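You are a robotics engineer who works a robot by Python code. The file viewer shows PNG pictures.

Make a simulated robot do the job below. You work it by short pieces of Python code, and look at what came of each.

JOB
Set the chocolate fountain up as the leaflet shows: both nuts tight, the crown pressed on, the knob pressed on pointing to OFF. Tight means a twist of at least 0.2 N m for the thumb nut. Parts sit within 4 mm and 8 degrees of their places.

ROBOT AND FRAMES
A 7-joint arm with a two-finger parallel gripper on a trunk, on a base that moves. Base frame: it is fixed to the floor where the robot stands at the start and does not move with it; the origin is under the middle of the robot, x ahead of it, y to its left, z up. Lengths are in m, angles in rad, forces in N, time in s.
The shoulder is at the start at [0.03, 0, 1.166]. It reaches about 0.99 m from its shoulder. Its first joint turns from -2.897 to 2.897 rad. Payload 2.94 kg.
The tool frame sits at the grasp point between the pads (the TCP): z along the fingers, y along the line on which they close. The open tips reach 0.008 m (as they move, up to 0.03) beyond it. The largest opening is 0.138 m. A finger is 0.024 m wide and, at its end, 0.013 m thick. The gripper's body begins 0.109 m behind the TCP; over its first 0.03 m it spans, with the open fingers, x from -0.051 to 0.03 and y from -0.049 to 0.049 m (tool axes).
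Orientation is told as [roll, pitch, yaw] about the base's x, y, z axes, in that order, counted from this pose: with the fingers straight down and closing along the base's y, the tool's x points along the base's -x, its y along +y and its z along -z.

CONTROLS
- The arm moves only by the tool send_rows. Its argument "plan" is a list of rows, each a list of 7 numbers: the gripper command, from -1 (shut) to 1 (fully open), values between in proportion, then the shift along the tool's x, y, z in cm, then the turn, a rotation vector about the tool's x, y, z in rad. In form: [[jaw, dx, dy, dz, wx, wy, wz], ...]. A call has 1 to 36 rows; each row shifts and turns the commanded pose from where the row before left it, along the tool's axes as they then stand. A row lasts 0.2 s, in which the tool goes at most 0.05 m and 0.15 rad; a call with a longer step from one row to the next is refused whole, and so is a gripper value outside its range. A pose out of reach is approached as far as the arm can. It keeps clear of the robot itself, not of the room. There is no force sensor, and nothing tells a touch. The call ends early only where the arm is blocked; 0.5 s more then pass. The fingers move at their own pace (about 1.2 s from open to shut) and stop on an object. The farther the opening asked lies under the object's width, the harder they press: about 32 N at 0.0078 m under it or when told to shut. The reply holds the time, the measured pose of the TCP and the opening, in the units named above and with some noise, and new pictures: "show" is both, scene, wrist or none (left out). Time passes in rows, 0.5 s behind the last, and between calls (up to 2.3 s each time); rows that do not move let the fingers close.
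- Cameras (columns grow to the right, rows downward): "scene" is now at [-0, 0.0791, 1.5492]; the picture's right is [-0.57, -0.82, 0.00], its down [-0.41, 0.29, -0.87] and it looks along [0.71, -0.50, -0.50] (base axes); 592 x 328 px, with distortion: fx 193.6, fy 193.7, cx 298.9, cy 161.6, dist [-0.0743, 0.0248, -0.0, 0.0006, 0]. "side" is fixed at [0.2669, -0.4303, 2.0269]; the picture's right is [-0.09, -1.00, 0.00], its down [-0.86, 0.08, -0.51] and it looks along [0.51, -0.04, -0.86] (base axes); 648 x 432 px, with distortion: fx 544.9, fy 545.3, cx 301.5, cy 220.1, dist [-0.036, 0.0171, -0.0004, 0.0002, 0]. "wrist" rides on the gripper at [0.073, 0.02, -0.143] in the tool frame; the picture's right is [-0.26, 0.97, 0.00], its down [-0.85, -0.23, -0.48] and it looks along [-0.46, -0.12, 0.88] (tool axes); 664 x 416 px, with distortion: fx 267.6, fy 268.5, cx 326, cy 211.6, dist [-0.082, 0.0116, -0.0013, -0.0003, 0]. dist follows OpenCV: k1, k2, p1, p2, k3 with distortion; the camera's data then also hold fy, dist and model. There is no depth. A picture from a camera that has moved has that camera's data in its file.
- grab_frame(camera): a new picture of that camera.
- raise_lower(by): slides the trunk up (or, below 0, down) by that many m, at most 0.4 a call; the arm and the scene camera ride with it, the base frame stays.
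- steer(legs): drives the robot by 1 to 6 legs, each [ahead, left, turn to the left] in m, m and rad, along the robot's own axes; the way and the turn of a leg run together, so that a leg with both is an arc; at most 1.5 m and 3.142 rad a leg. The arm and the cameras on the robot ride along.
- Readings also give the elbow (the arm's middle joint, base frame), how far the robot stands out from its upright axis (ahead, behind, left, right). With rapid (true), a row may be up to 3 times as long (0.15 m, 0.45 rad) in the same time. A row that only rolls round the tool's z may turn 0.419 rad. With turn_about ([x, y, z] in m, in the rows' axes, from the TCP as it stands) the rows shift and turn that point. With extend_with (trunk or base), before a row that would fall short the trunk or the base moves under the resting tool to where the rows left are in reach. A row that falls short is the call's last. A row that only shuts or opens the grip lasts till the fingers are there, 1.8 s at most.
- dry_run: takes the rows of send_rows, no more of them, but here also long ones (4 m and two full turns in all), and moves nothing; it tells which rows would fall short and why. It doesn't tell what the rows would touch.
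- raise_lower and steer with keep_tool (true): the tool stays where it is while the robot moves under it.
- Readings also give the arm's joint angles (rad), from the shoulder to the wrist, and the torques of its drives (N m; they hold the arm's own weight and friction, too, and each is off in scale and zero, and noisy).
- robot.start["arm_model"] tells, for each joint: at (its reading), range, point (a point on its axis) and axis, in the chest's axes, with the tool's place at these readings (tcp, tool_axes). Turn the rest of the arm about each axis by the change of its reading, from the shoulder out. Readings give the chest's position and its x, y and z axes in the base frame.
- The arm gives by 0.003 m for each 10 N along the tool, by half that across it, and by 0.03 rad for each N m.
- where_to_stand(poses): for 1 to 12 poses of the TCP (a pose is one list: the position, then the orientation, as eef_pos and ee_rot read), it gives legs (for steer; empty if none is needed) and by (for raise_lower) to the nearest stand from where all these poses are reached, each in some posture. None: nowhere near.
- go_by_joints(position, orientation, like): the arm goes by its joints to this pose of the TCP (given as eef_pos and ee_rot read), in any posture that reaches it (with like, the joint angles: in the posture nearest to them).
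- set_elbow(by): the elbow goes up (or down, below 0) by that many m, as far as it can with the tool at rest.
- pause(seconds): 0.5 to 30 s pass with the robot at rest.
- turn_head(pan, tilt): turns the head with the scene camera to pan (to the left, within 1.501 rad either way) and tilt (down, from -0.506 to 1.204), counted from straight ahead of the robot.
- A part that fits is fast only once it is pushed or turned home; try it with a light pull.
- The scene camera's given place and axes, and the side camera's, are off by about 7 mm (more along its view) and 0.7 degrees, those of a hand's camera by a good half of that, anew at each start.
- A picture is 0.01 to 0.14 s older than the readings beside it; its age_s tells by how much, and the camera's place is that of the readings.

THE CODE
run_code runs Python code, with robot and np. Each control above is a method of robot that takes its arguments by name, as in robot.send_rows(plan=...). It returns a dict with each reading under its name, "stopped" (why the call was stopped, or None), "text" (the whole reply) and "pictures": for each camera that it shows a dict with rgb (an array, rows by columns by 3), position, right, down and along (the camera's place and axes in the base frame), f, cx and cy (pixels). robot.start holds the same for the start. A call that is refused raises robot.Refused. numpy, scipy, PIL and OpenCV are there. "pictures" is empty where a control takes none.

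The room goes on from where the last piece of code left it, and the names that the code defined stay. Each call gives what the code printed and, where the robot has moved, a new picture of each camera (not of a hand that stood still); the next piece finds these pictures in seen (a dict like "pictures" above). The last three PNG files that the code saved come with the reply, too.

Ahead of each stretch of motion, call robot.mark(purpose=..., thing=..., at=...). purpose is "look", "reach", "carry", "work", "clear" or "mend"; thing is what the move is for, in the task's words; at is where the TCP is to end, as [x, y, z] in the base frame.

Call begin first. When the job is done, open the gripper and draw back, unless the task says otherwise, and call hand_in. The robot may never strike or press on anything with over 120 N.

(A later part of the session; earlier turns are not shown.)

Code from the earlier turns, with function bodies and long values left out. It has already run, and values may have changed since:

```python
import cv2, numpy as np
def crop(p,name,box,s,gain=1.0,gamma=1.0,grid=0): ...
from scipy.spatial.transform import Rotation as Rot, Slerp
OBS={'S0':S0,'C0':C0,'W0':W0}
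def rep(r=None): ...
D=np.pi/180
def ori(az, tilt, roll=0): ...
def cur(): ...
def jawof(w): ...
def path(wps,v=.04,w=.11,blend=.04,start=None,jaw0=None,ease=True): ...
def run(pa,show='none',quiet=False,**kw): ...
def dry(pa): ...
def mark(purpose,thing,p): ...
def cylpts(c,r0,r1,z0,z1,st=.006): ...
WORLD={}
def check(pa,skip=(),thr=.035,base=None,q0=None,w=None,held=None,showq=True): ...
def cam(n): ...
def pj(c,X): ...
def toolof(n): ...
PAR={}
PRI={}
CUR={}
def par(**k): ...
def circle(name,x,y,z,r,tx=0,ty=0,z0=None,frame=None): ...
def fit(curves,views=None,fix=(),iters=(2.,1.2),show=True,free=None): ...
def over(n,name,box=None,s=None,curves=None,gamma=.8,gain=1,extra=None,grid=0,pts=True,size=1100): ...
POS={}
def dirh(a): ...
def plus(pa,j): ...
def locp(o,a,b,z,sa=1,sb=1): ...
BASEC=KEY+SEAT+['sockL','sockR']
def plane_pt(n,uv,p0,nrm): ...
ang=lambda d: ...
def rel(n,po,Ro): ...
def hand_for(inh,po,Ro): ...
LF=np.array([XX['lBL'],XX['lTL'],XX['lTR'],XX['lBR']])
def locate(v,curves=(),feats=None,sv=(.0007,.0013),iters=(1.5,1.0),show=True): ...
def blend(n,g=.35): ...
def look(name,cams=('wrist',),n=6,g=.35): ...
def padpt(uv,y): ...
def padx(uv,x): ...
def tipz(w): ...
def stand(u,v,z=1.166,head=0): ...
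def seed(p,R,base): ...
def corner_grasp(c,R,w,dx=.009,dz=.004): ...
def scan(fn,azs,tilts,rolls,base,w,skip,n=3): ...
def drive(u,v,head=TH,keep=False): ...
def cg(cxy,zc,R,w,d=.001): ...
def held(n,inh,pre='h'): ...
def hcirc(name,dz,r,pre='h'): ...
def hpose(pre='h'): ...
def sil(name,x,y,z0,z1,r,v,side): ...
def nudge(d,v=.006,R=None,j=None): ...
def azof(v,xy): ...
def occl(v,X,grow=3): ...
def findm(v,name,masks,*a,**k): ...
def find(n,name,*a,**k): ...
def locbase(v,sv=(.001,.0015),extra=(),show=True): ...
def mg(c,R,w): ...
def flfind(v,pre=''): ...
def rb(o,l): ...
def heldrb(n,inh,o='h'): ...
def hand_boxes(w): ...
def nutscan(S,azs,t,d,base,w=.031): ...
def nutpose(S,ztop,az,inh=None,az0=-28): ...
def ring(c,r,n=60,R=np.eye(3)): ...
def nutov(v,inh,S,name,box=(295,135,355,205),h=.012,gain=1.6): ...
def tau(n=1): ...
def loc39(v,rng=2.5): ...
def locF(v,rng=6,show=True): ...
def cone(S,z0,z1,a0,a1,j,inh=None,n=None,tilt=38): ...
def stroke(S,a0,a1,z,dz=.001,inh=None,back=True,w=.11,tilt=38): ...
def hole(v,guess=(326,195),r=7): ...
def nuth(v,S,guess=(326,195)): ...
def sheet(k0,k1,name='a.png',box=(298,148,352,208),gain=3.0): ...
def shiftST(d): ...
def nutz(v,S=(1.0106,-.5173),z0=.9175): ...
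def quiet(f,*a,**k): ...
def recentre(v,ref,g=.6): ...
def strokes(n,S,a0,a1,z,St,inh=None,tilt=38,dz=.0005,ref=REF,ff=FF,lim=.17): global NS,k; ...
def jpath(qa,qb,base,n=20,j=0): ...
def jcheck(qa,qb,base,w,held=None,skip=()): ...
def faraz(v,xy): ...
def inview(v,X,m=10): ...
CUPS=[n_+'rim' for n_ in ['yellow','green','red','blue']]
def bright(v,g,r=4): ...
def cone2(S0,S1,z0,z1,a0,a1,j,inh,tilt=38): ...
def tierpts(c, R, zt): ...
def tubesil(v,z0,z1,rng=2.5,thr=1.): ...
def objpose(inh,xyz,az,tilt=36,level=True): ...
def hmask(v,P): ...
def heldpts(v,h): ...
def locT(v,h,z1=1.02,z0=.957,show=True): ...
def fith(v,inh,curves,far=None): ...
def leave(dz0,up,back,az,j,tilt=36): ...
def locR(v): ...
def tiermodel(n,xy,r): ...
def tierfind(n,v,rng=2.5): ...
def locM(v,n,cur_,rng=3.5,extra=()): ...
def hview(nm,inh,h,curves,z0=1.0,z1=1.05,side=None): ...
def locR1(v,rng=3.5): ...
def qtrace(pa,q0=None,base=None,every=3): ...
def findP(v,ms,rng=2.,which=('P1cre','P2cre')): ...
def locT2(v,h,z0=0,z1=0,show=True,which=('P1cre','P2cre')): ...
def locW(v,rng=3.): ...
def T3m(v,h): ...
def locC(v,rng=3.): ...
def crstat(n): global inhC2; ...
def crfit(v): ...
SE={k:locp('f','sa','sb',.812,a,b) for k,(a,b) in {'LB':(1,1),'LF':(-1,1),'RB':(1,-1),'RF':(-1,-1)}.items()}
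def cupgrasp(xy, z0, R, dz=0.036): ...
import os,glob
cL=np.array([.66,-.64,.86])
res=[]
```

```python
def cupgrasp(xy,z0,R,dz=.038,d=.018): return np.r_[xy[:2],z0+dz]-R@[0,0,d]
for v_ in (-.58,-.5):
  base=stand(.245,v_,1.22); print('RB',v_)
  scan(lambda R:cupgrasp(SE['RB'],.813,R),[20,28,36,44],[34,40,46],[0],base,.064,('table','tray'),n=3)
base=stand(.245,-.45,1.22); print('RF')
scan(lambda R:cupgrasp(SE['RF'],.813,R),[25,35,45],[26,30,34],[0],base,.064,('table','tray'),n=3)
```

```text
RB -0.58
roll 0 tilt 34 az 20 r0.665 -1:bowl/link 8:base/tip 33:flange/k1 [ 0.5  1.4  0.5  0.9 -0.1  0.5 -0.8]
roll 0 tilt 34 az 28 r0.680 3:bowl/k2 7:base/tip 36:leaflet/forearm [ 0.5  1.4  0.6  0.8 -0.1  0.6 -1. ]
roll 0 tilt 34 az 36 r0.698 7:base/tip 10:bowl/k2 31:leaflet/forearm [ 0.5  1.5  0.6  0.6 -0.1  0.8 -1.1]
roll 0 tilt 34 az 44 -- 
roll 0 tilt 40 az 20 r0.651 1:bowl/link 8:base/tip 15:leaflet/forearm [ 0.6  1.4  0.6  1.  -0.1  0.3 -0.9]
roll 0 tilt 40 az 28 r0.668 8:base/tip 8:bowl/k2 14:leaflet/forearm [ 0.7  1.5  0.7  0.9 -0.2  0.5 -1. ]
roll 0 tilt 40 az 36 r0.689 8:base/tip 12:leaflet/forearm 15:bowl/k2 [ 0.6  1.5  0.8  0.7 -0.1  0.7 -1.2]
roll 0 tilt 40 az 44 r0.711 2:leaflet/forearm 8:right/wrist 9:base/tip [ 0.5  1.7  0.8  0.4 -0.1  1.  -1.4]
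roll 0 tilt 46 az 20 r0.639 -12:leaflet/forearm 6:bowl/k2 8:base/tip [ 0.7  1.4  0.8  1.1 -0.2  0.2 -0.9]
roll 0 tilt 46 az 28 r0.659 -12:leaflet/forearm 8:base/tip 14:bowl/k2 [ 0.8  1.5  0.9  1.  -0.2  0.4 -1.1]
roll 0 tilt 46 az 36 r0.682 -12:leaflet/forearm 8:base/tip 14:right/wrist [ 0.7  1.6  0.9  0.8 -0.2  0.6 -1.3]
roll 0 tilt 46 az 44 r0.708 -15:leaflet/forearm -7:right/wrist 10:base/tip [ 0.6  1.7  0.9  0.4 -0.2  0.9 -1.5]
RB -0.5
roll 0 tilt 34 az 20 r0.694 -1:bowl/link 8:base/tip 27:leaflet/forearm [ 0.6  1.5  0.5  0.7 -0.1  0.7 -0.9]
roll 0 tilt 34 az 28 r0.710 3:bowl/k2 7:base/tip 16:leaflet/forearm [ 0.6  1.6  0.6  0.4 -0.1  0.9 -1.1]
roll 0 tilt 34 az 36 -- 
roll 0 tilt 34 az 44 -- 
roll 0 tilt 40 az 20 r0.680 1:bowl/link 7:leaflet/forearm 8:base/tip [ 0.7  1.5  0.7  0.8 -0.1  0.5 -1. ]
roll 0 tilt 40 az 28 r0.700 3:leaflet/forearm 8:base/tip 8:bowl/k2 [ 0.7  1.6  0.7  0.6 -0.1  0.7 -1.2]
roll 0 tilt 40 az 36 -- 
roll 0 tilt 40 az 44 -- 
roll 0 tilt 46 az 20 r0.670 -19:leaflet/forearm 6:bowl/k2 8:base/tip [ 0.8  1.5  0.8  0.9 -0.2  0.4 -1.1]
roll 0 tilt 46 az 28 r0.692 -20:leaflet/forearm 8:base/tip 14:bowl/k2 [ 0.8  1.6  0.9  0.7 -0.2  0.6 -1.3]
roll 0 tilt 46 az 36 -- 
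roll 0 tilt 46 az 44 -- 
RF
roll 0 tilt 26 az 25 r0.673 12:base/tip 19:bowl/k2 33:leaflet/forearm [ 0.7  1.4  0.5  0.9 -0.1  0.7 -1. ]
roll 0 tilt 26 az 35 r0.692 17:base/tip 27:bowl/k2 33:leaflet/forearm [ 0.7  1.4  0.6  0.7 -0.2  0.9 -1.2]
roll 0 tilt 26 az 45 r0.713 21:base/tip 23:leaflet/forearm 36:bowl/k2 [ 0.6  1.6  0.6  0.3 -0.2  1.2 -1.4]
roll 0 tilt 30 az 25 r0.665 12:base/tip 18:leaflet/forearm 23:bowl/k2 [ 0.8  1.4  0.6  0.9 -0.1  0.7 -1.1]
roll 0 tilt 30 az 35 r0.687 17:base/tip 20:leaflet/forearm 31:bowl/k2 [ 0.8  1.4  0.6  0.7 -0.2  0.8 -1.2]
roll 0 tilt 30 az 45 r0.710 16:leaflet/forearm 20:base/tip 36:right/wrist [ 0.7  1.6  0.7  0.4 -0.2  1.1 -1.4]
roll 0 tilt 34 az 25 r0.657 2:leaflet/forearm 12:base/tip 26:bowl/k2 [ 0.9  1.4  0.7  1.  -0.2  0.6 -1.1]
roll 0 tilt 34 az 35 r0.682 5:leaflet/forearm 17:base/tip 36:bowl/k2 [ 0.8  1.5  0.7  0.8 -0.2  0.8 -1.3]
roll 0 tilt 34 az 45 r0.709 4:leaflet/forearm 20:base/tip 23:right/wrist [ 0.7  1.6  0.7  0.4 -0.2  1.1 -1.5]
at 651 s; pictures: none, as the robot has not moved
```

```python
base=stand(.245,-.233,1.166); print('LB')
scan(lambda R:cupgrasp(SE['LB'],.813,R),[-30,-45,-60],[36,44],[0],base,.064,('table','tray'),n=3)
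print('yellow'); scan(lambda R:cupgrasp(POS['yellow'],.811,R),[0,20,40],[36,44],[0],base,.074,('table','tray','yellow'),n=3)
WORLD['cLB']=cylpts(SE['LB'],.022,.027,.813,.853)
for v_ in (-.233,-.15):
  base=stand(.245,v_,1.166); print('LF',v_)
  scan(lambda R:cupgrasp(SE['LF'],.813,R),[-15,-30,-45],[44,50],[0],base,.064,('table','tray'),n=3)
  print('red'); scan(lambda R:cupgrasp(POS['red'],.811,R),[10,25,40],[44,50,56],[0],base,.070,('table','tray','red','yellow'),n=3)
WORLD.pop('cLB');
```

```text
LB
roll 0 tilt 36 az -30 r0.645 6:bowl/k2 8:base/tip 36:flange/k1 [ 0.   1.2 -0.3  1.1  0.   0.3  0.4]
roll 0 tilt 36 az -45 r0.667 8:base/tip 18:bowl/k2 44:flange/k1 [-0.1  1.3 -0.5  0.9  0.1  0.5  0.8]
roll 0 tilt 36 az -60 r0.699 13:base/tip 31:bowl/k2 54:flange/k1 [-0.1  1.5 -0.6  0.6  0.1  0.8  1.1]
roll 0 tilt 44 az -30 r0.620 8:base/tip 12:bowl/k2 39:flange/k1 [-0.1  1.2 -0.4  1.2  0.1  0.1  0.5]
roll 0 tilt 44 az -45 r0.647 10:base/tip 25:bowl/k2 47:flange/k1 [-0.2  1.3 -0.7  1.1  0.1  0.3  0.9]
roll 0 tilt 44 az -60 r0.686 14:base/tip 37:bowl/k1 57:flange/k1 [-0.2  1.5 -0.8  0.7  0.1  0.7  1.2]
yellow
roll 0 tilt 36 az 0 r0.604 30:green/tip 47:forkL/tip 118:forkR/tip [-1.3  1.2 -0.7  1.3  0.1  0.4  1. ]
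roll 0 tilt 36 az 20 r0.567 22:green/k1 46:forkL/tip 119:forkR/k1 [-1.1  1.  -0.4  1.5  0.1  0.1  0.6]
roll 0 tilt 36 az 40 r0.553 23:green/k1 33:forkL/tip 108:forkR/link [-0.7  1.  -0.   1.6  0.   0.   0. ]
roll 0 tilt 44 az 0 r0.590 30:green/tip 47:forkL/tip 119:forkR/tip [-1.4  1.3 -0.8  1.4  0.2  0.3  1.1]
roll 0 tilt 44 az 20 r0.545 21:green/k1 47:forkL/tip 119:forkR/k1 [-1.2  1.1 -0.6  1.6  0.2 -0.1  0.6]
roll 0 tilt 44 az 40 r0.527 20:green/k1 34:forkL/tip 108:forkR/link [-0.7  1.  -0.   1.7  0.  -0.3  0. ]
LF -0.233
roll 0 tilt 44 az -15 r0.534 5:leaflet/wrist 9:base/tip 26:bowl/k2 [ 0.3  1.   0.   1.6 -0.  -0.2 -0. ]
roll 0 tilt 44 az -30 r0.543 14:base/tip 26:cLB/tip 37:bowl/k1 [-0.1  1.  -0.4  1.6  0.1 -0.1  0.4]
roll 0 tilt 44 az -45 r0.568 15:cLB/tip 20:base/tip 47:bowl/k1 [-0.4  1.2 -0.7  1.5  0.2  0.1  0.8]
roll 0 tilt 50 az -15 r0.519 8:leaflet/wrist 10:base/tip 30:bowl/k1 [ 0.3  1.   0.   1.7 -0.  -0.4 -0. ]
roll 0 tilt 50 az -30 r0.529 15:base/tip 26:cLB/tip 39:bowl/k1 [-0.2  1.1 -0.5  1.7  0.2 -0.3  0.4]
roll 0 tilt 50 az -45 r0.557 16:cLB/tip 19:base/tip 48:bowl/tip [-0.5  1.3 -0.8  1.5  0.3 -0.   0.8]
red
roll 0 tilt 44 az 10 -- 
roll 0 tilt 44 az 25 -- 
roll 0 tilt 44 az 40 -- 
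roll 0 tilt 50 az 10 r0.711 3:blue/tip 16:forkR/wrist 47:knob/cam [-0.6  1.6 -0.5  0.3  0.1  0.4  0.6]
roll 0 tilt 50 az 25 r0.702 7:blue/tip 12:forkR/wrist 45:knob/cam [-0.4  1.5  0.   0.5 -0.   0.2 -0. ]
roll 0 tilt 50 az 40 r0.713 16:blue/tip 43:forkR/cam 46:knob/cam [-0.3  1.6  0.5  0.3 -0.1  0.5 -0.6]
roll 0 tilt 56 az 10 r0.699 -4:forkR/wrist 3:blue/tip 30:knob/cam [-0.7  1.6 -0.7  0.6  0.2  0.2  0.7]
roll 0 tilt 56 az 25 r0.689 -11:forkR/wrist 7:blue/tip 27:knob/cam [-0.4  1.4  0.   0.7 -0.   0.  -0. ]
roll 0 tilt 56 az 40 r0.701 17:blue/tip 29:knob/cam 31:forkR/wrist [-0.1  1.6  0.7  0.6 -0.2  0.2 -0.7]
LF -0.15
roll 0 tilt 44 az -15 r0.562 5:leaflet/wrist 9:base/tip 26:bowl/k2 [ 0.6  1.   0.2  1.5 -0.1 -0.1 -0.2]
roll 0 tilt 44 az -30 r0.563 14:base/tip 26:cLB/tip 37:bowl/k1 [ 0.2  1.  -0.2  1.5  0.1 -0.1  0.2]
roll 0 tilt 44 az -45 r0.582 15:cLB/tip 20:base/tip 47:bowl/k1 [-0.1  1.2 -0.6  1.4  0.2  0.   0.7]
roll 0 tilt 50 az -15 r0.547 8:leaflet/wrist 10:base/tip 30:bowl/k1 [ 0.6  1.   0.2  1.6 -0.1 -0.3 -0.2]
roll 0 tilt 50 az -30 r0.548 15:base/tip 26:cLB/tip 39:bowl/k1 [ 0.1  1.1 -0.3  1.6  0.1 -0.3  0.2]
roll 0 tilt 50 az -45 r0.569 16:cLB/tip 19:base/tip 48:bowl/tip [-0.2  1.2 -0.7  1.5  0.3 -0.1  0.7]
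red
roll 0 tilt 44 az 10 r0.692 3:blue/tip 40:forkR/wrist 65:knob/cam [-0.5  1.4 -0.3  0.7  0.   0.3  0.3]
roll 0 tilt 44 az 25 r0.689 6:blue/tip 31:forkR/cam 59:back/tip [-0.3  1.4  0.2  0.7 -0.   0.3 -0.2]
roll 0 tilt 44 az 40 r0.705 16:blue/tip 45:forkR/cam 52:back/tip [-0.1  1.5  0.5  0.5 -0.   0.5 -0.7]
roll 0 tilt 50 az 10 r0.676 3:blue/tip 16:forkR/wrist 47:knob/cam [-0.5  1.4 -0.3  0.8  0.1  0.1  0.4]
roll 0 tilt 50 az 25 r0.673 7:blue/tip 12:forkR/wrist 45:knob/cam [-0.2  1.3  0.2  0.9 -0.   0.1 -0.2]
roll 0 tilt 50 az 40 r0.690 16:blue/tip 43:forkR/cam 46:knob/cam [-0.   1.5  0.7  0.7 -0.1  0.3 -0.8]
roll 0 tilt 56 az 10 r0.664 -4:forkR/wrist 3:blue/tip 30:knob/cam [-0.6  1.4 -0.4  0.9  0.2 -0.1  0.4]
roll 0 tilt 56 az 25 r0.661 -11:forkR/wrist 7:blue/tip 27:knob/cam [-0.2  1.3  0.3  1.  -0.1 -0.1 -0.2]
roll 0 tilt 56 az 40 r0.680 17:blue/tip 29:knob/cam 31:forkR/wrist [ 0.1  1.5  0.8  0.8 -0.3  0.2 -0.8]
at 651 s; pictures: none, as the robot has not moved
```

```python
print([ (k,CUR[k]['a']) for k in CUPS]); print({k:round(float(PAR[k]),4) for k in PAR if k.startswith(('yellow','green','red','blue','cup','seat','sock'))})
JCUP=jawof(.074)
a_,w_=leave(-.0045,.05,.03,-22,JCUP)
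RY=ori(25,42,0); GY=cupgrasp(POS['yellow'],.811,RY); preY=GY+[0,0,.035]-.012*dirh(25)
pa1=a_+path(w_,start=a_[-1][:2],jaw0=JCUP)
check(pa1,skip=('crown','W','tube','auger'))
pa2=path([(np.array([.90,-.36,1.15]),ori(-12,38,0),JCUP),(np.array([.79,.02,1.02]),ori(12,42,0),JCUP),(preY+[-.01,-.01,.04],RY,JCUP),(preY,RY,JCUP,.025)],start=pa1[-1][:2],jaw0=JCUP,v=.045)
q1=qtrace(pa1); check(pa2,q0=q1); q2=qtrace(pa2,q1)
RLB=ori(-45,42,0); pLB=cupgrasp(SE['LB'],.813,RLB)
pa3=path([(GY,RY,-1),(GY+[0,0,.06],RY,-1),(np.array([.80,.10,.95]),ori(15,42,0),-1),(np.array([.86,-.15,.95]),ori(-15,42,0),-1),(pLB+[-.04,.05,.03],RLB,-1),(pLB+[0,0,.015],RLB,-1)],start=pa2[-1][:2],jaw0=-1,v=.045)
check(pa3,q0=q2,w=.054,skip=('yellow',)); qtrace(pa3,q2)
```

```text
[('yellowrim', ('yellowx', 'yellowy', 'cupz', 'cupr', 0, 0, 'cupz')), ('greenrim', ('greenx', 'greeny', 'cupz', 'cupr', 0, 0, 'cupz')), ('redrim', ('redx', 'redy', 'cupz', 'cupr', 0, 0, 'cupz')), ('bluerim', ('bluex', 'bluey', 'cupz', 'cupr', 0, 0, 'cupz'))]
{'sockLx': 0.8773, 'sockLy': -0.5023, 'sockRx': 0.875, 'sockRy': -0.6462, 'sockz': 0.8379, 'sockr': 0.007, 'seatLFx': 0.9734, 'seatLFy': -0.4288, 'seatLBx': 1.0541, 'seatLBy': -0.4295, 'seatRFx': 0.9695, 'seatRFy': -0.7238, 'seatRBx': 1.0511, 'seatRBy': -0.7262, 'seatz': 0.8202, 'seatr': 0.0262, 'cupz': 0.8512, 'cupr': 0.0263, 'yellowx': 0.819, 'yellowy': 0.2351, 'greenx': 0.8253, 'greeny': 0.127, 'redx': 1.1062, 'redy': 0.1427, 'bluex': 1.1167, 'bluey': 0.2225}
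rows 7 ik err 0.0001 reach 0.667 q [ 0.85  0.85  0.9   1.    2.32 -0.92 -2.83] {'T3': (26, 'tip', 0)}
   max step [0.02 0.04 0.01 0.03 0.01 0.02 0.  ] end [ 0.85  0.85  0.9   1.    2.32 -0.92 -2.83]
rows 23 ik err 0.0001 reach 0.646 q [-0.34  1.01  0.67  1.67  1.15 -0.66 -1.25] {'yellow': (22, 'tip', 22), 'green': (34, 'tip', 22), 'crown': (34, 'tip', 0)}
   max step [0.14 0.09 0.07 0.16 0.17 0.08 0.2 ] end [-0.34  1.01  0.67  1.67  1.15 -0.66 -1.25]
rows 21 ik err 0.0001 reach 0.650 q [ 0.3   1.23  0.45  1.04  1.68 -0.73 -1.54] {'bowl': (19, 'k1', 20), 'base': (21, 'tip', 20)}
   max step [0.07 0.09 0.04 0.16 0.08 0.02 0.11] end [ 0.3   1.23  0.45  1.04  1.68 -0.73 -1.54]
at 651 s; pictures: none, as the robot has not moved
```

```python
mark('clear','crown',pa1[-1][0]); run(pa1)
mark('reach','yellow cup',GY); run(pa2); look('180')
v='W180'
over(v,'a.png',box=(0,0,664,416),s=2,curves=CUPS)
```

```text
t 653.2 stopped None tcp(T) [ 0.9758 -0.5586  1.1812] err mm [1.1 0.7 0.3] rad [-0.002 -0.003  0.   ] w 0.0736 
  q [0.859, 0.855, 0.911, 1.007, 2.309, -0.918, -2.82] tau [0.13, -20.07, 5.4, -7.82, -0.25, 0.96, -0.13] chest [ 0.2437 -0.232   1.1659] elbow [ 0.4803 -0.4302  1.3895]
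t 658.4 stopped None tcp(T) [0.7984 0.2233 0.8962] err mm [ 1.2 -1.6 -1.2] rad [-0.003  0.002  0.   ] w 0.0736 
  q [-0.337, 1.018, 0.679, 1.672, 1.147, -0.667, -1.26] tau [0.45, -18.91, 5.76, -5.06, -0.77, -0.28, -0.02] chest [ 0.2442 -0.2317  1.1671] elbow [ 0.5712 -0.1061  1.3319]
W180 tool [0.7976 0.224  0.8975] tool-cmd [ 0.5 -0.9  0.2] [-1.3  1.4 -1.9]
at 658 s; pictures: scene, wrist, side, a.png
```

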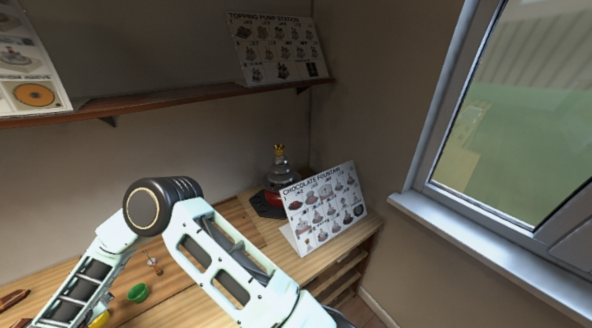

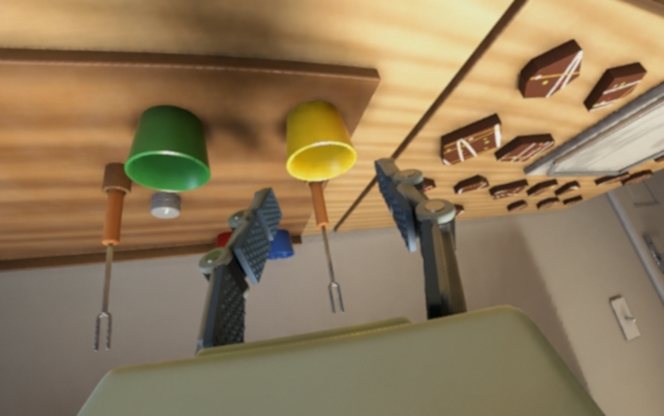

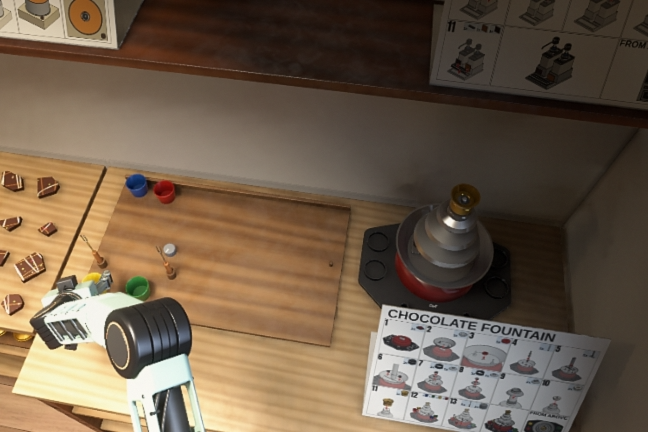

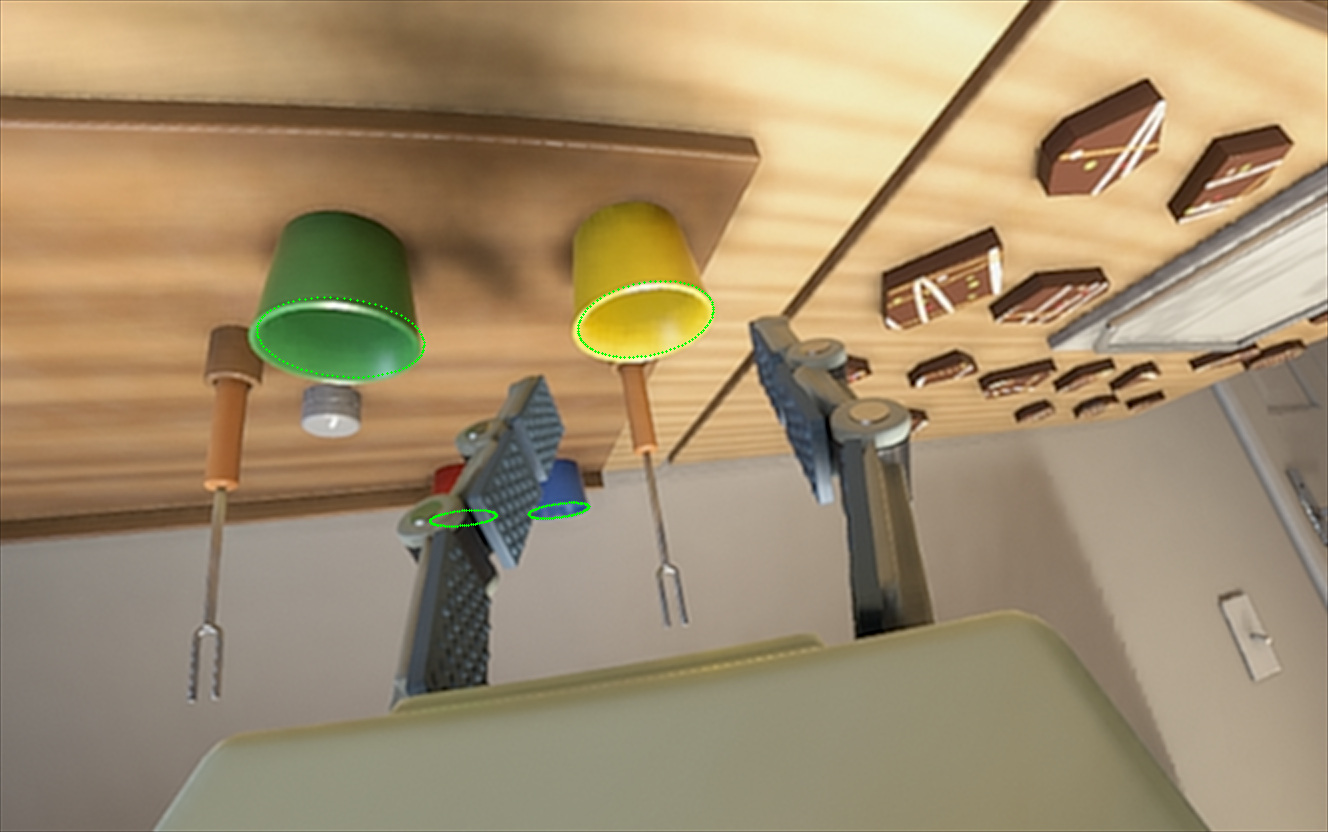

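```python
par(ub_z=(.8116,.0005),ub_r=(.0225,.002),ut_z=(.8505,.002),ut_r=(.028,.002))
for c_ in ['yellow','green','red','blue']:
    par(**{c_[0]+'ux':(POS[c_][0],.003),c_[0]+'uy':(POS[c_][1],.003)})
    circle(c_[0]+'u_b',c_[0]+'ux',c_[0]+'uy','ub_z','ub_r'); circle(c_[0]+'u_t',c_[0]+'ux',c_[0]+'uy','ut_z','ut_r')
def findcup(v,c,rng=3,thr=3,ab=.2,at=.27):
    a=faraz(v,(PAR[c+'ux'],PAR[c+'uy'])); find(v,c+'u_b',rng,arc=(a+.5-ab,a+.5+ab),thr=thr,step=1.); find(v,c+'u_t',rng,arc=(a-at,a+at),thr=thr,step=1.)
for c_ in 'yg': findcup(v,c_)
fit(['yu_b','yu_t','gu_b','gu_t'],views=[v])
over(v,'a.png',box=(110,85,370,205),s=5.5,curves=['yu_b','yu_t','gu_b','gu_t'],gamma=1)
```

```text
gux 825.7(0.6)  guy 125.1(0.2)  ub_r 21.8(0.2)  ub_z 811.4(0.5)  ut_r 26.8(0.1)  ut_z 853.4(0.4)  yux 818.4(0.6)  yuy 233.6(0.2)
    W180/yu_b:62,0.15 W180/yu_t:87,0.12 W180/gu_b:72,0.14 W180/gu_t:102,0.53
at 658 s; pictures: a.png
```

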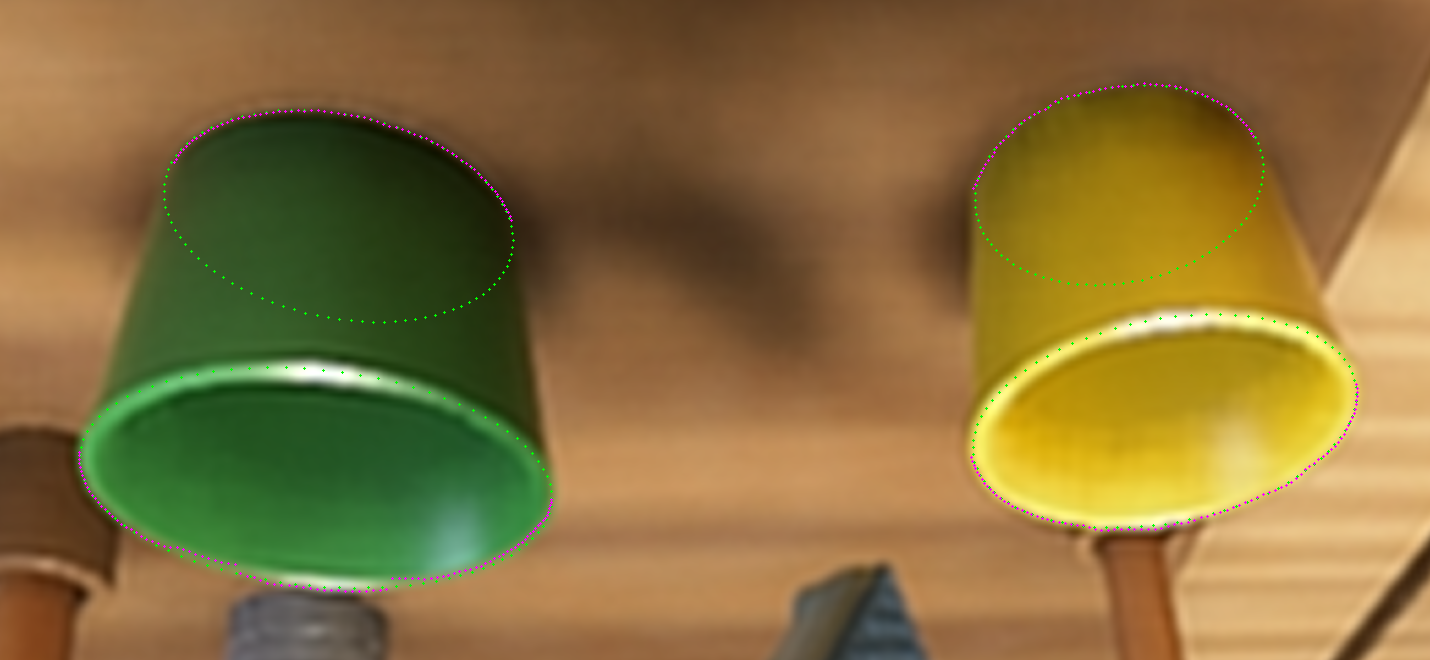

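```python
def cupgrasp(xy,z0,R,dz=.039,d=.018): return np.r_[xy[:2],z0+dz]-R@[0,0,d]
off=toolof(v)[0]-cur()[0]; print(off)
GY=cupgrasp((PAR['yux'],PAR['yuy']),.8114,RY)-off*[1,1,0]
pa=path([(GY+[0,0,.012]-.003*dirh(25),RY,JCUP),(GY,RY,JCUP,.012)])
check(pa,skip=('yellow',)); mark('reach','yellow cup',GY)
run(plus(pa,-1)); look('181')
CH=PAR['ut_z']-PAR['ub_z']
hcirc('hu_b',0,PAR['ub_r']); hcirc('hu_t',CH,PAR['ut_r'])
def cuphand(v,xy=None,inh=None,z=.8114,rng=3,stl=.004,thr=3):
    if inh is None: inh=rel(v,np.r_[xy,z],np.eye(3))
    held(v,inh); PRI['htx']=(PAR['htx'],stl);PRI['hty']=(PAR['hty'],stl); PRI['hz']=(PAR['hz'],.001)
    a=faraz(v,(PAR['hx'],PAR['hy'])); find(v,'hu_b',rng,arc=(a+.3,a+.7),thr=thr,step=1.); find(v,'hu_t',rng,arc=(a-.2,a+.2),thr=thr,step=1.)
    fit(['hu_b','hu_t'],views=[v],free=['hx','hy','hz','htx','hty'])
    return rel(v,np.array([PAR['hx'],PAR['hy'],PAR['hz']]),Rot.from_rotvec([PAR['htx'],PAR['hty'],0]).as_matrix())
v='W181'
inhY=cuphand(v,(PAR['yux'],PAR['yuy'])); print(inhY[0], inhY[0]+inhY[1][:,2]*.039)
over(v,'a.png',box=(250,100,400,240),s=7,curves=['hu_b','hu_t'],gamma=1)
```

```text
[ 0.0002 -0.0005  0.0003]
rows 4 ik err 0.0002 reach 0.541 q [-0.35  1.1   0.66  1.61  1.08 -0.66 -1.23] {'green': (20, 'k1', 3), 'tray': (24, 'tip', 3)}
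t 660.6 stopped None tcp(T) [0.808  0.2282 0.8638] err mm [ 0.7 -0.9  0. ] rad [-0.001  0.003 -0.   ] w 0.0533 
  q [-0.36, 1.096, 0.648, 1.609, 1.087, -0.656, -1.229] tau [0.38, -19.98, 5.67, -5.21, -0.66, -0.36, -0.1] chest [ 0.2442 -0.2316  1.167 ] elbow [ 0.5773 -0.0963  1.3075]
W181 tool [0.8061 0.2287 0.8643] tool-cmd [-1.1 -0.3  0.5] [-1.7  1.  -1.3]
hx 817.2(0.3)  hy 233.7(0.1)  hz 811.8(0.2)  htx 0.3(3.7)  hty -3.2(3.7)
    W181/hu_b:67,0.18 W181/hu_t:59,0.15
[ 0.026  -0.0002  0.0471] [ 0.     -0.0002  0.018 ]
at 661 s; pictures: scene, wrist, side, a.png
```

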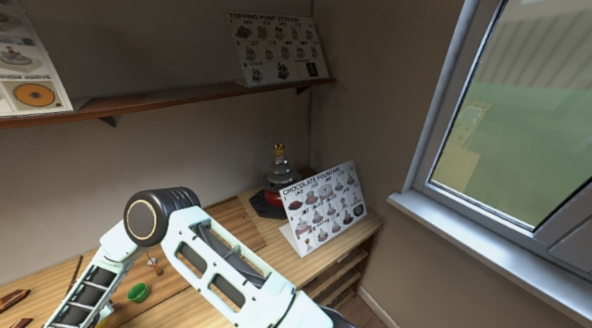

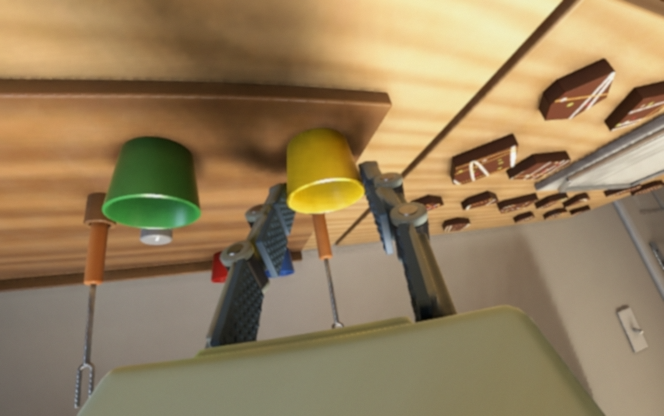

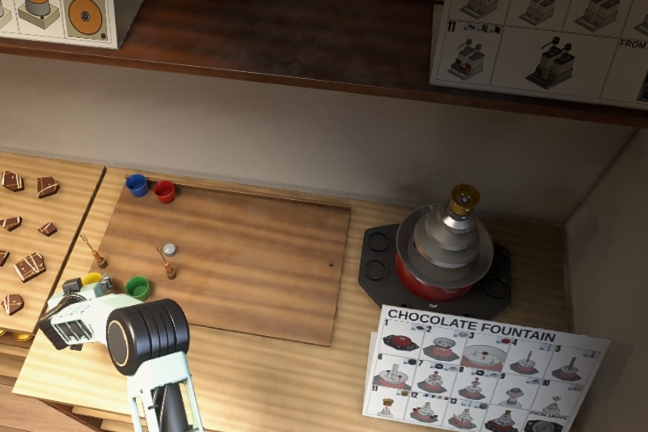

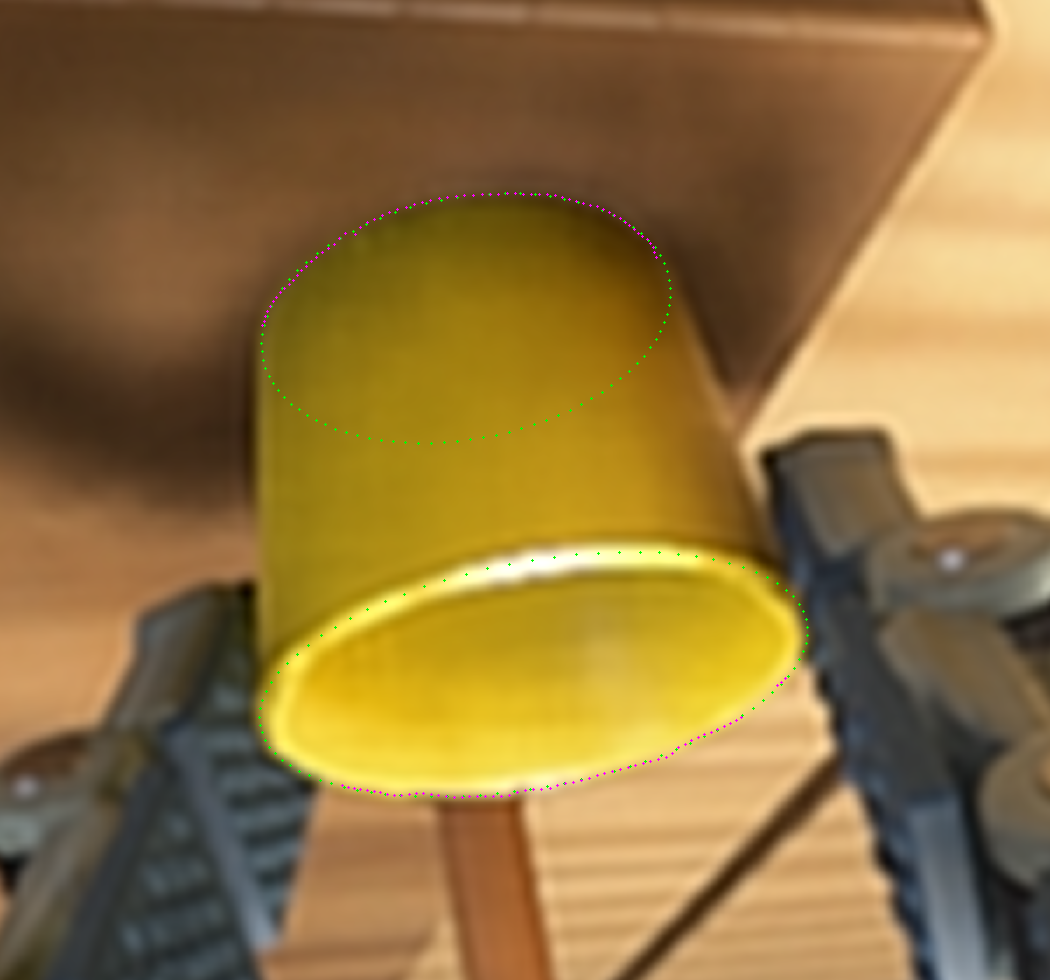

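```python
WORLD.pop('yellow',None)
cptsU=np.vstack([cylpts((0,0),.0218,.027,0,.041),cylpts((0,0),.001,.0218,0,0)])
hU=cptsU@inhY[1].T+inhY[0]
pH,RH=objpose(inhY,np.r_[SE['LB'][:2],.829],-45,42)
pc,Rc=cur()
pa=path([(pc+[0,0,.03],Rc,-1,.03),(pc+[-.008,-.02,.075],Rc,-1),(np.array([.785,.07,.945]),ori(12,42,0),-1),(np.array([.86,-.15,.935]),ori(-15,42,0),-1),(pH+[-.025,.045,.025],RH,-1),(pH,RH,-1,.02)],v=.045)
check(pa,held=hU,w=.054); qtrace(pa); print(dry(pa))
```

```text
rows 22 ik err 0.0001 reach 0.651 q [ 0.3   1.23  0.45  1.04  1.69 -0.73 -1.55] {'tray': (9, 'held', 0), 'base': (14, 'held', 21), 'bowl': (18, 'k1', 21), 'table': (20, 'held', 0), 'green': (32, 'k1', 0), 'forkL': (33, 'held', 0)}
   max step [0.06 0.09 0.04 0.15 0.09 0.03 0.1 ] end [ 0.3   1.23  0.45  1.04  1.69 -0.73 -1.55]
every row is in reach
at 661 s; pictures: scene, wrist, side
```

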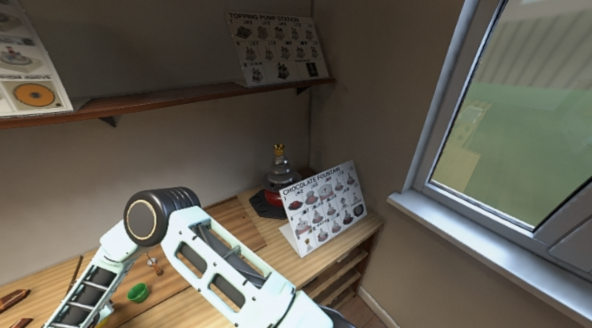

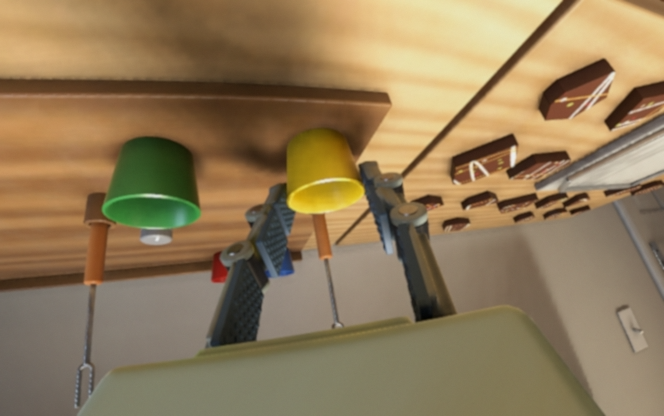

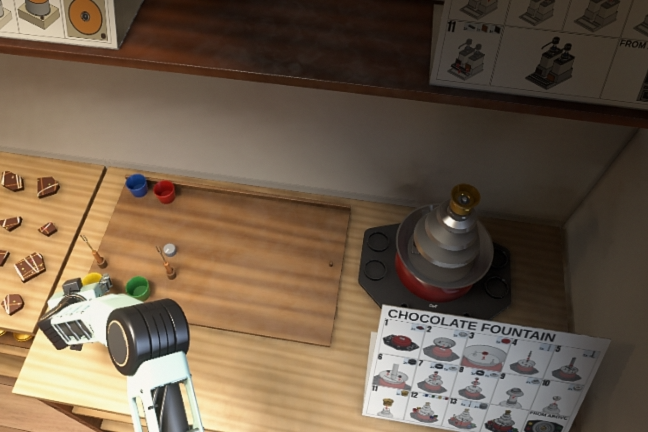

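```python
mark('carry','yellow cup',pH+[0,0,-.016]); run(pa); look('182'); t0=tau()
v='W182'; held(v,inhY)
over(v,'a.png',box=(0,0,664,416),s=2,curves=['hu_b','hu_t','Brim']+BASEC,gamma=.6)
over(v,'b.png',box=(140,60,400,240),s=5.5,curves=['hu_b','seatLB','seatLF'],gamma=.55)
```

```text
t 665.5 stopped None tcp(T) [ 1.0461 -0.4204  0.8815] err mm [1.4 0.6 0. ] rad [-0.001  0.001  0.002] w 0.0533 
  q [0.302, 1.23, 0.445, 1.035, 1.691, -0.731, -1.555] tau [0.24, -24.53, 2.97, -7.3, -0.87, 0.01, -0.02] chest [ 0.2442 -0.2324  1.1652] elbow [ 0.6133 -0.3228  1.2541]
W182 tool [ 1.0456 -0.42    0.8817] tool-cmd [0.9 1.  0.2] [-1.6 -0.   4.3]
at 665 s; pictures: scene, wrist, side, a.png, b.png
```

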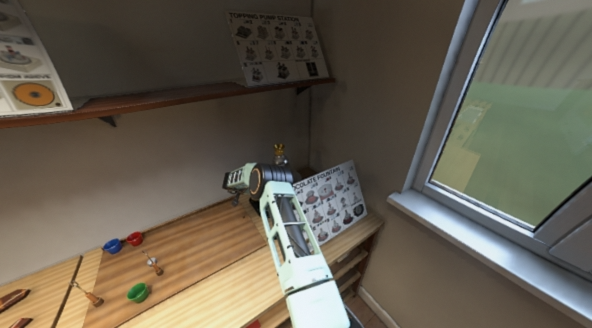

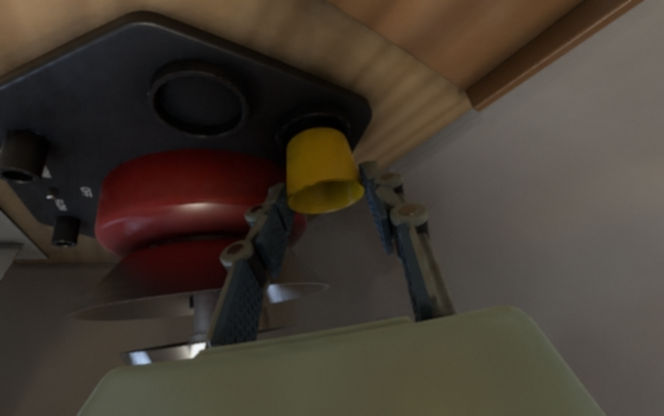

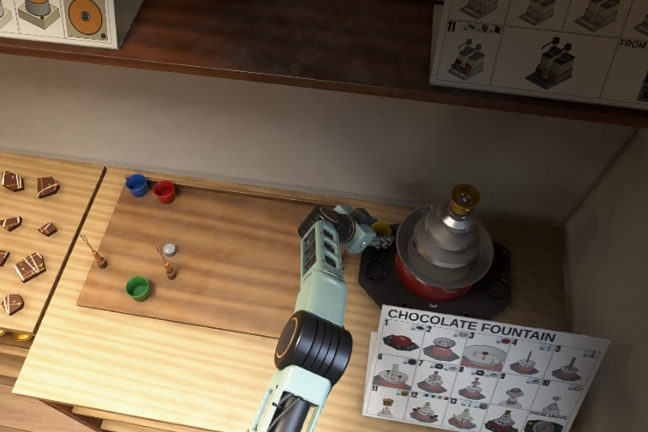

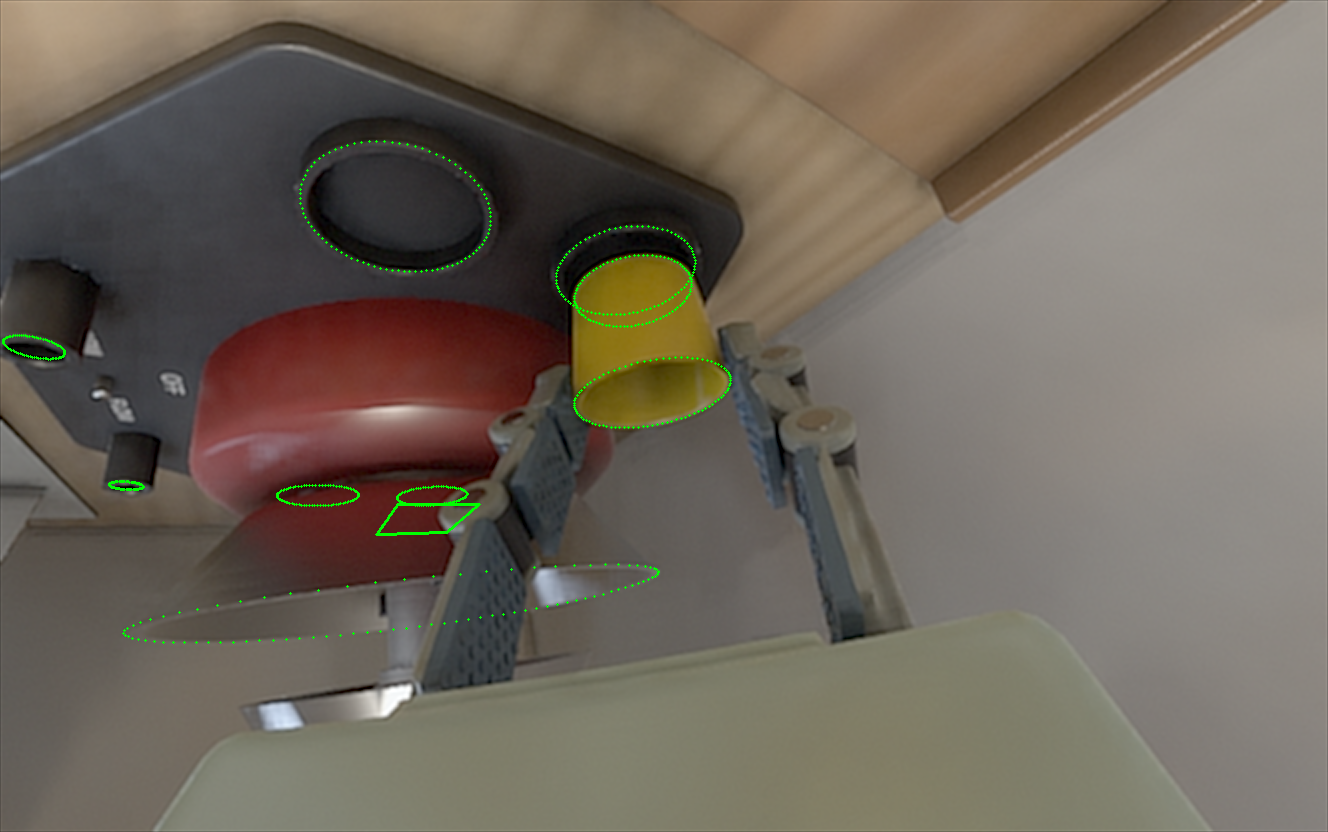

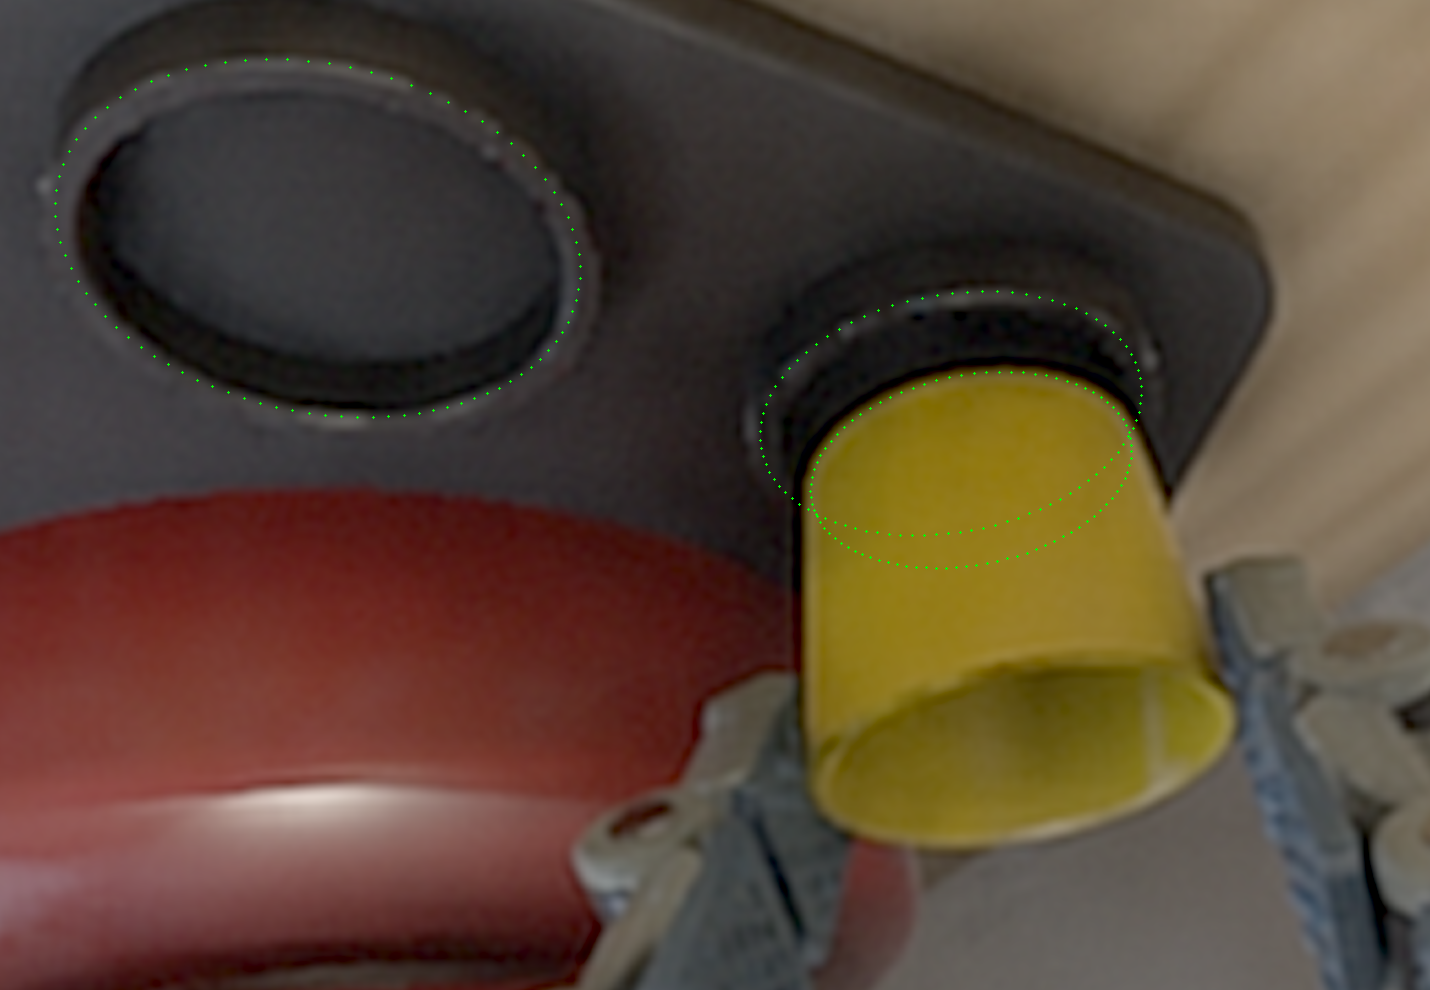

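```python
par(si_r=(.0243,.001),si_z=(.8202,.0003),sf_z=(.813,.003))
for s_ in SE:
    par(**{'s'+s_+'x':(SE[s_][0],.002),'s'+s_+'y':(SE[s_][1],.002)}); circle('in'+s_,'s'+s_+'x','s'+s_+'y','si_z','si_r'); circle('fl'+s_,'s'+s_+'x','s'+s_+'y','sf_z','si_r')
mk=[occl(v,heldpts(v,hU),2)]
find(v,'inLF',2.5,pol=1,thr=.5,step=1.); findm(v,'inLB',mk,2.5,pol=1,thr=.5,step=1.)
a=faraz(v,SE['LF']); find(v,'flLF',3,arc=(a-.15,a+.15),pol=-1,thr=.5,step=1.)
fit(['inLF','inLB','flLF'],views=[v])
over(v,'b.png',box=(140,50,380,170),s=6,curves=['inLF','inLB','flLF'],gamma=.5)
held(v,inhY); print('cup base',PAR['hx'],PAR['hy'],PAR['hz'],PAR['htx'],PAR['hty'])
inh2=cuphand(v,inh=inhY,stl=.02); print(inh2[0]-inhY[0])
```

```text
sLBx 1054.0(0.3)  sLBy -429.5(0.3)  sLFx 973.5(0.1)  sLFy -430.0(0.3)  sf_z 811.5(0.3)  si_r 24.6(0.1)  si_z 820.3(0.3)
    W182/inLF:119,0.26 W182/inLB:57,0.32 W182/flLF:69,0.11
cup base 1.0539765824018024 -0.42862027726943386 0.8292318297329755 -0.0016331643189655873 -7.978087239848646e-06
hx 1053.4(0.3)  hy -428.1(0.4)  hz 829.5(0.2)  htx -5.0(8.2)  hty 1.1(8.5)
    W182/hu_b:67,0.09 W182/hu_t:66,0.13
[ 0.0004 -0.     -0.0007]
at 665 s; pictures: b.png
```

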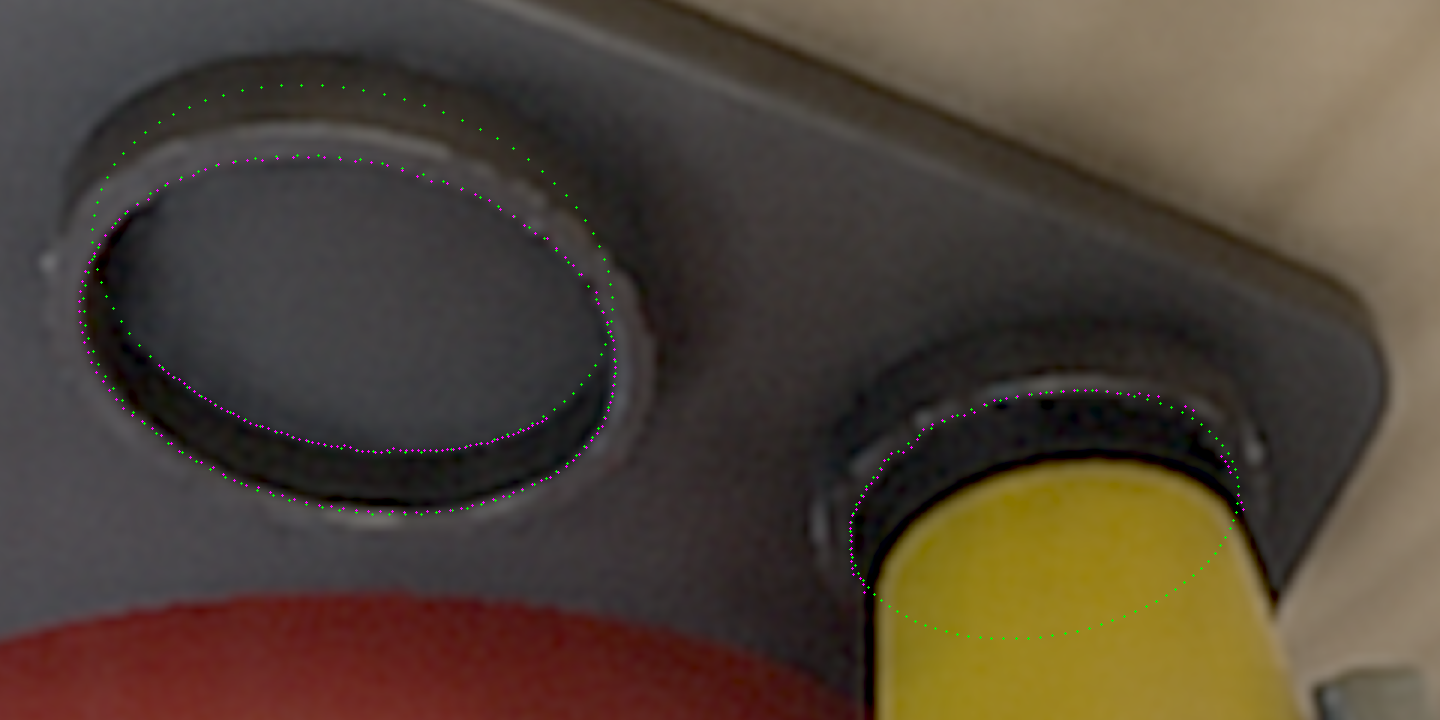

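```python
pc,Rc=cur(); d=np.array([.0001,-.0014,0])
pa=path([(pc+d+[0,0,-.006],Rc,-1,.008),(pc+d+[0,0,-.0195],Rc,-1,.005)])
run(pa); look('183',g=0); print((tau()-t0).round(2))
v='W183'; inh2=cuphand(v,inh=inhY,stl=.02)
mk=[occl(v,heldpts(v,hU),2)]
find(v,'inLF',2.5,pol=1,thr=.5,step=1.); a=faraz(v,SE['LF']); find(v,'flLF',3,arc=(a-.15,a+.15),pol=-1,thr=.5,step=1.)
locate(v,['inLF','flLF'],sv=(.001,.0015)); held(v,inhY); print('cup base',PAR['hx'],PAR['hy'],PAR['hz'], 'tool-cmd',(toolof(v)[0]-cur()[0])*1e3)
over(v,'b.png',box=(140,70,400,240),s=5.5,curves=['hu_b','hu_t','inLB','inLF'],gamma=.55,pts=False)
```

```text
t 666.8 stopped None tcp(T) [ 1.0475 -0.4223  0.865 ] err mm [ 2.3 -0.2  3. ] rad [-0.002 -0.004  0.001] w 0.0533 
  q [0.295, 1.267, 0.433, 1.012, 1.672, -0.716, -1.534] tau [-0.25, -21.8, 2.75, -5.56, -0.31, 0.04, -0.09] chest [ 0.2439 -0.2324  1.1652] elbow [ 0.6149 -0.3245  1.2431]
W183 tool [ 1.0466 -0.4233  0.865 ] tool-cmd [ 1.4 -1.2  3. ] [-3.1 -6.2  0.2]
[-0.49  2.73 -0.22  1.74  0.56  0.03 -0.07]
hx 1055.5(0.4)  hy -432.6(0.4)  hz 812.3(0.2)  htx -18.4(11.7)  hty -14.6(11.0)
    W183/hu_b:20,0.34 W183/hu_t:66,0.08
W183 dv [-0.2  0.9 -0.3 -0.   0.4 -0. ] inLF:113,0.26 flLF:72,0.26
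cup base 1.0550273206652148 -0.4311295579605526 0.8123420215264526 tool-cmd [ 1.158  -0.2576  2.7104]
at 667 s; pictures: scene, wrist, side, b.png
```

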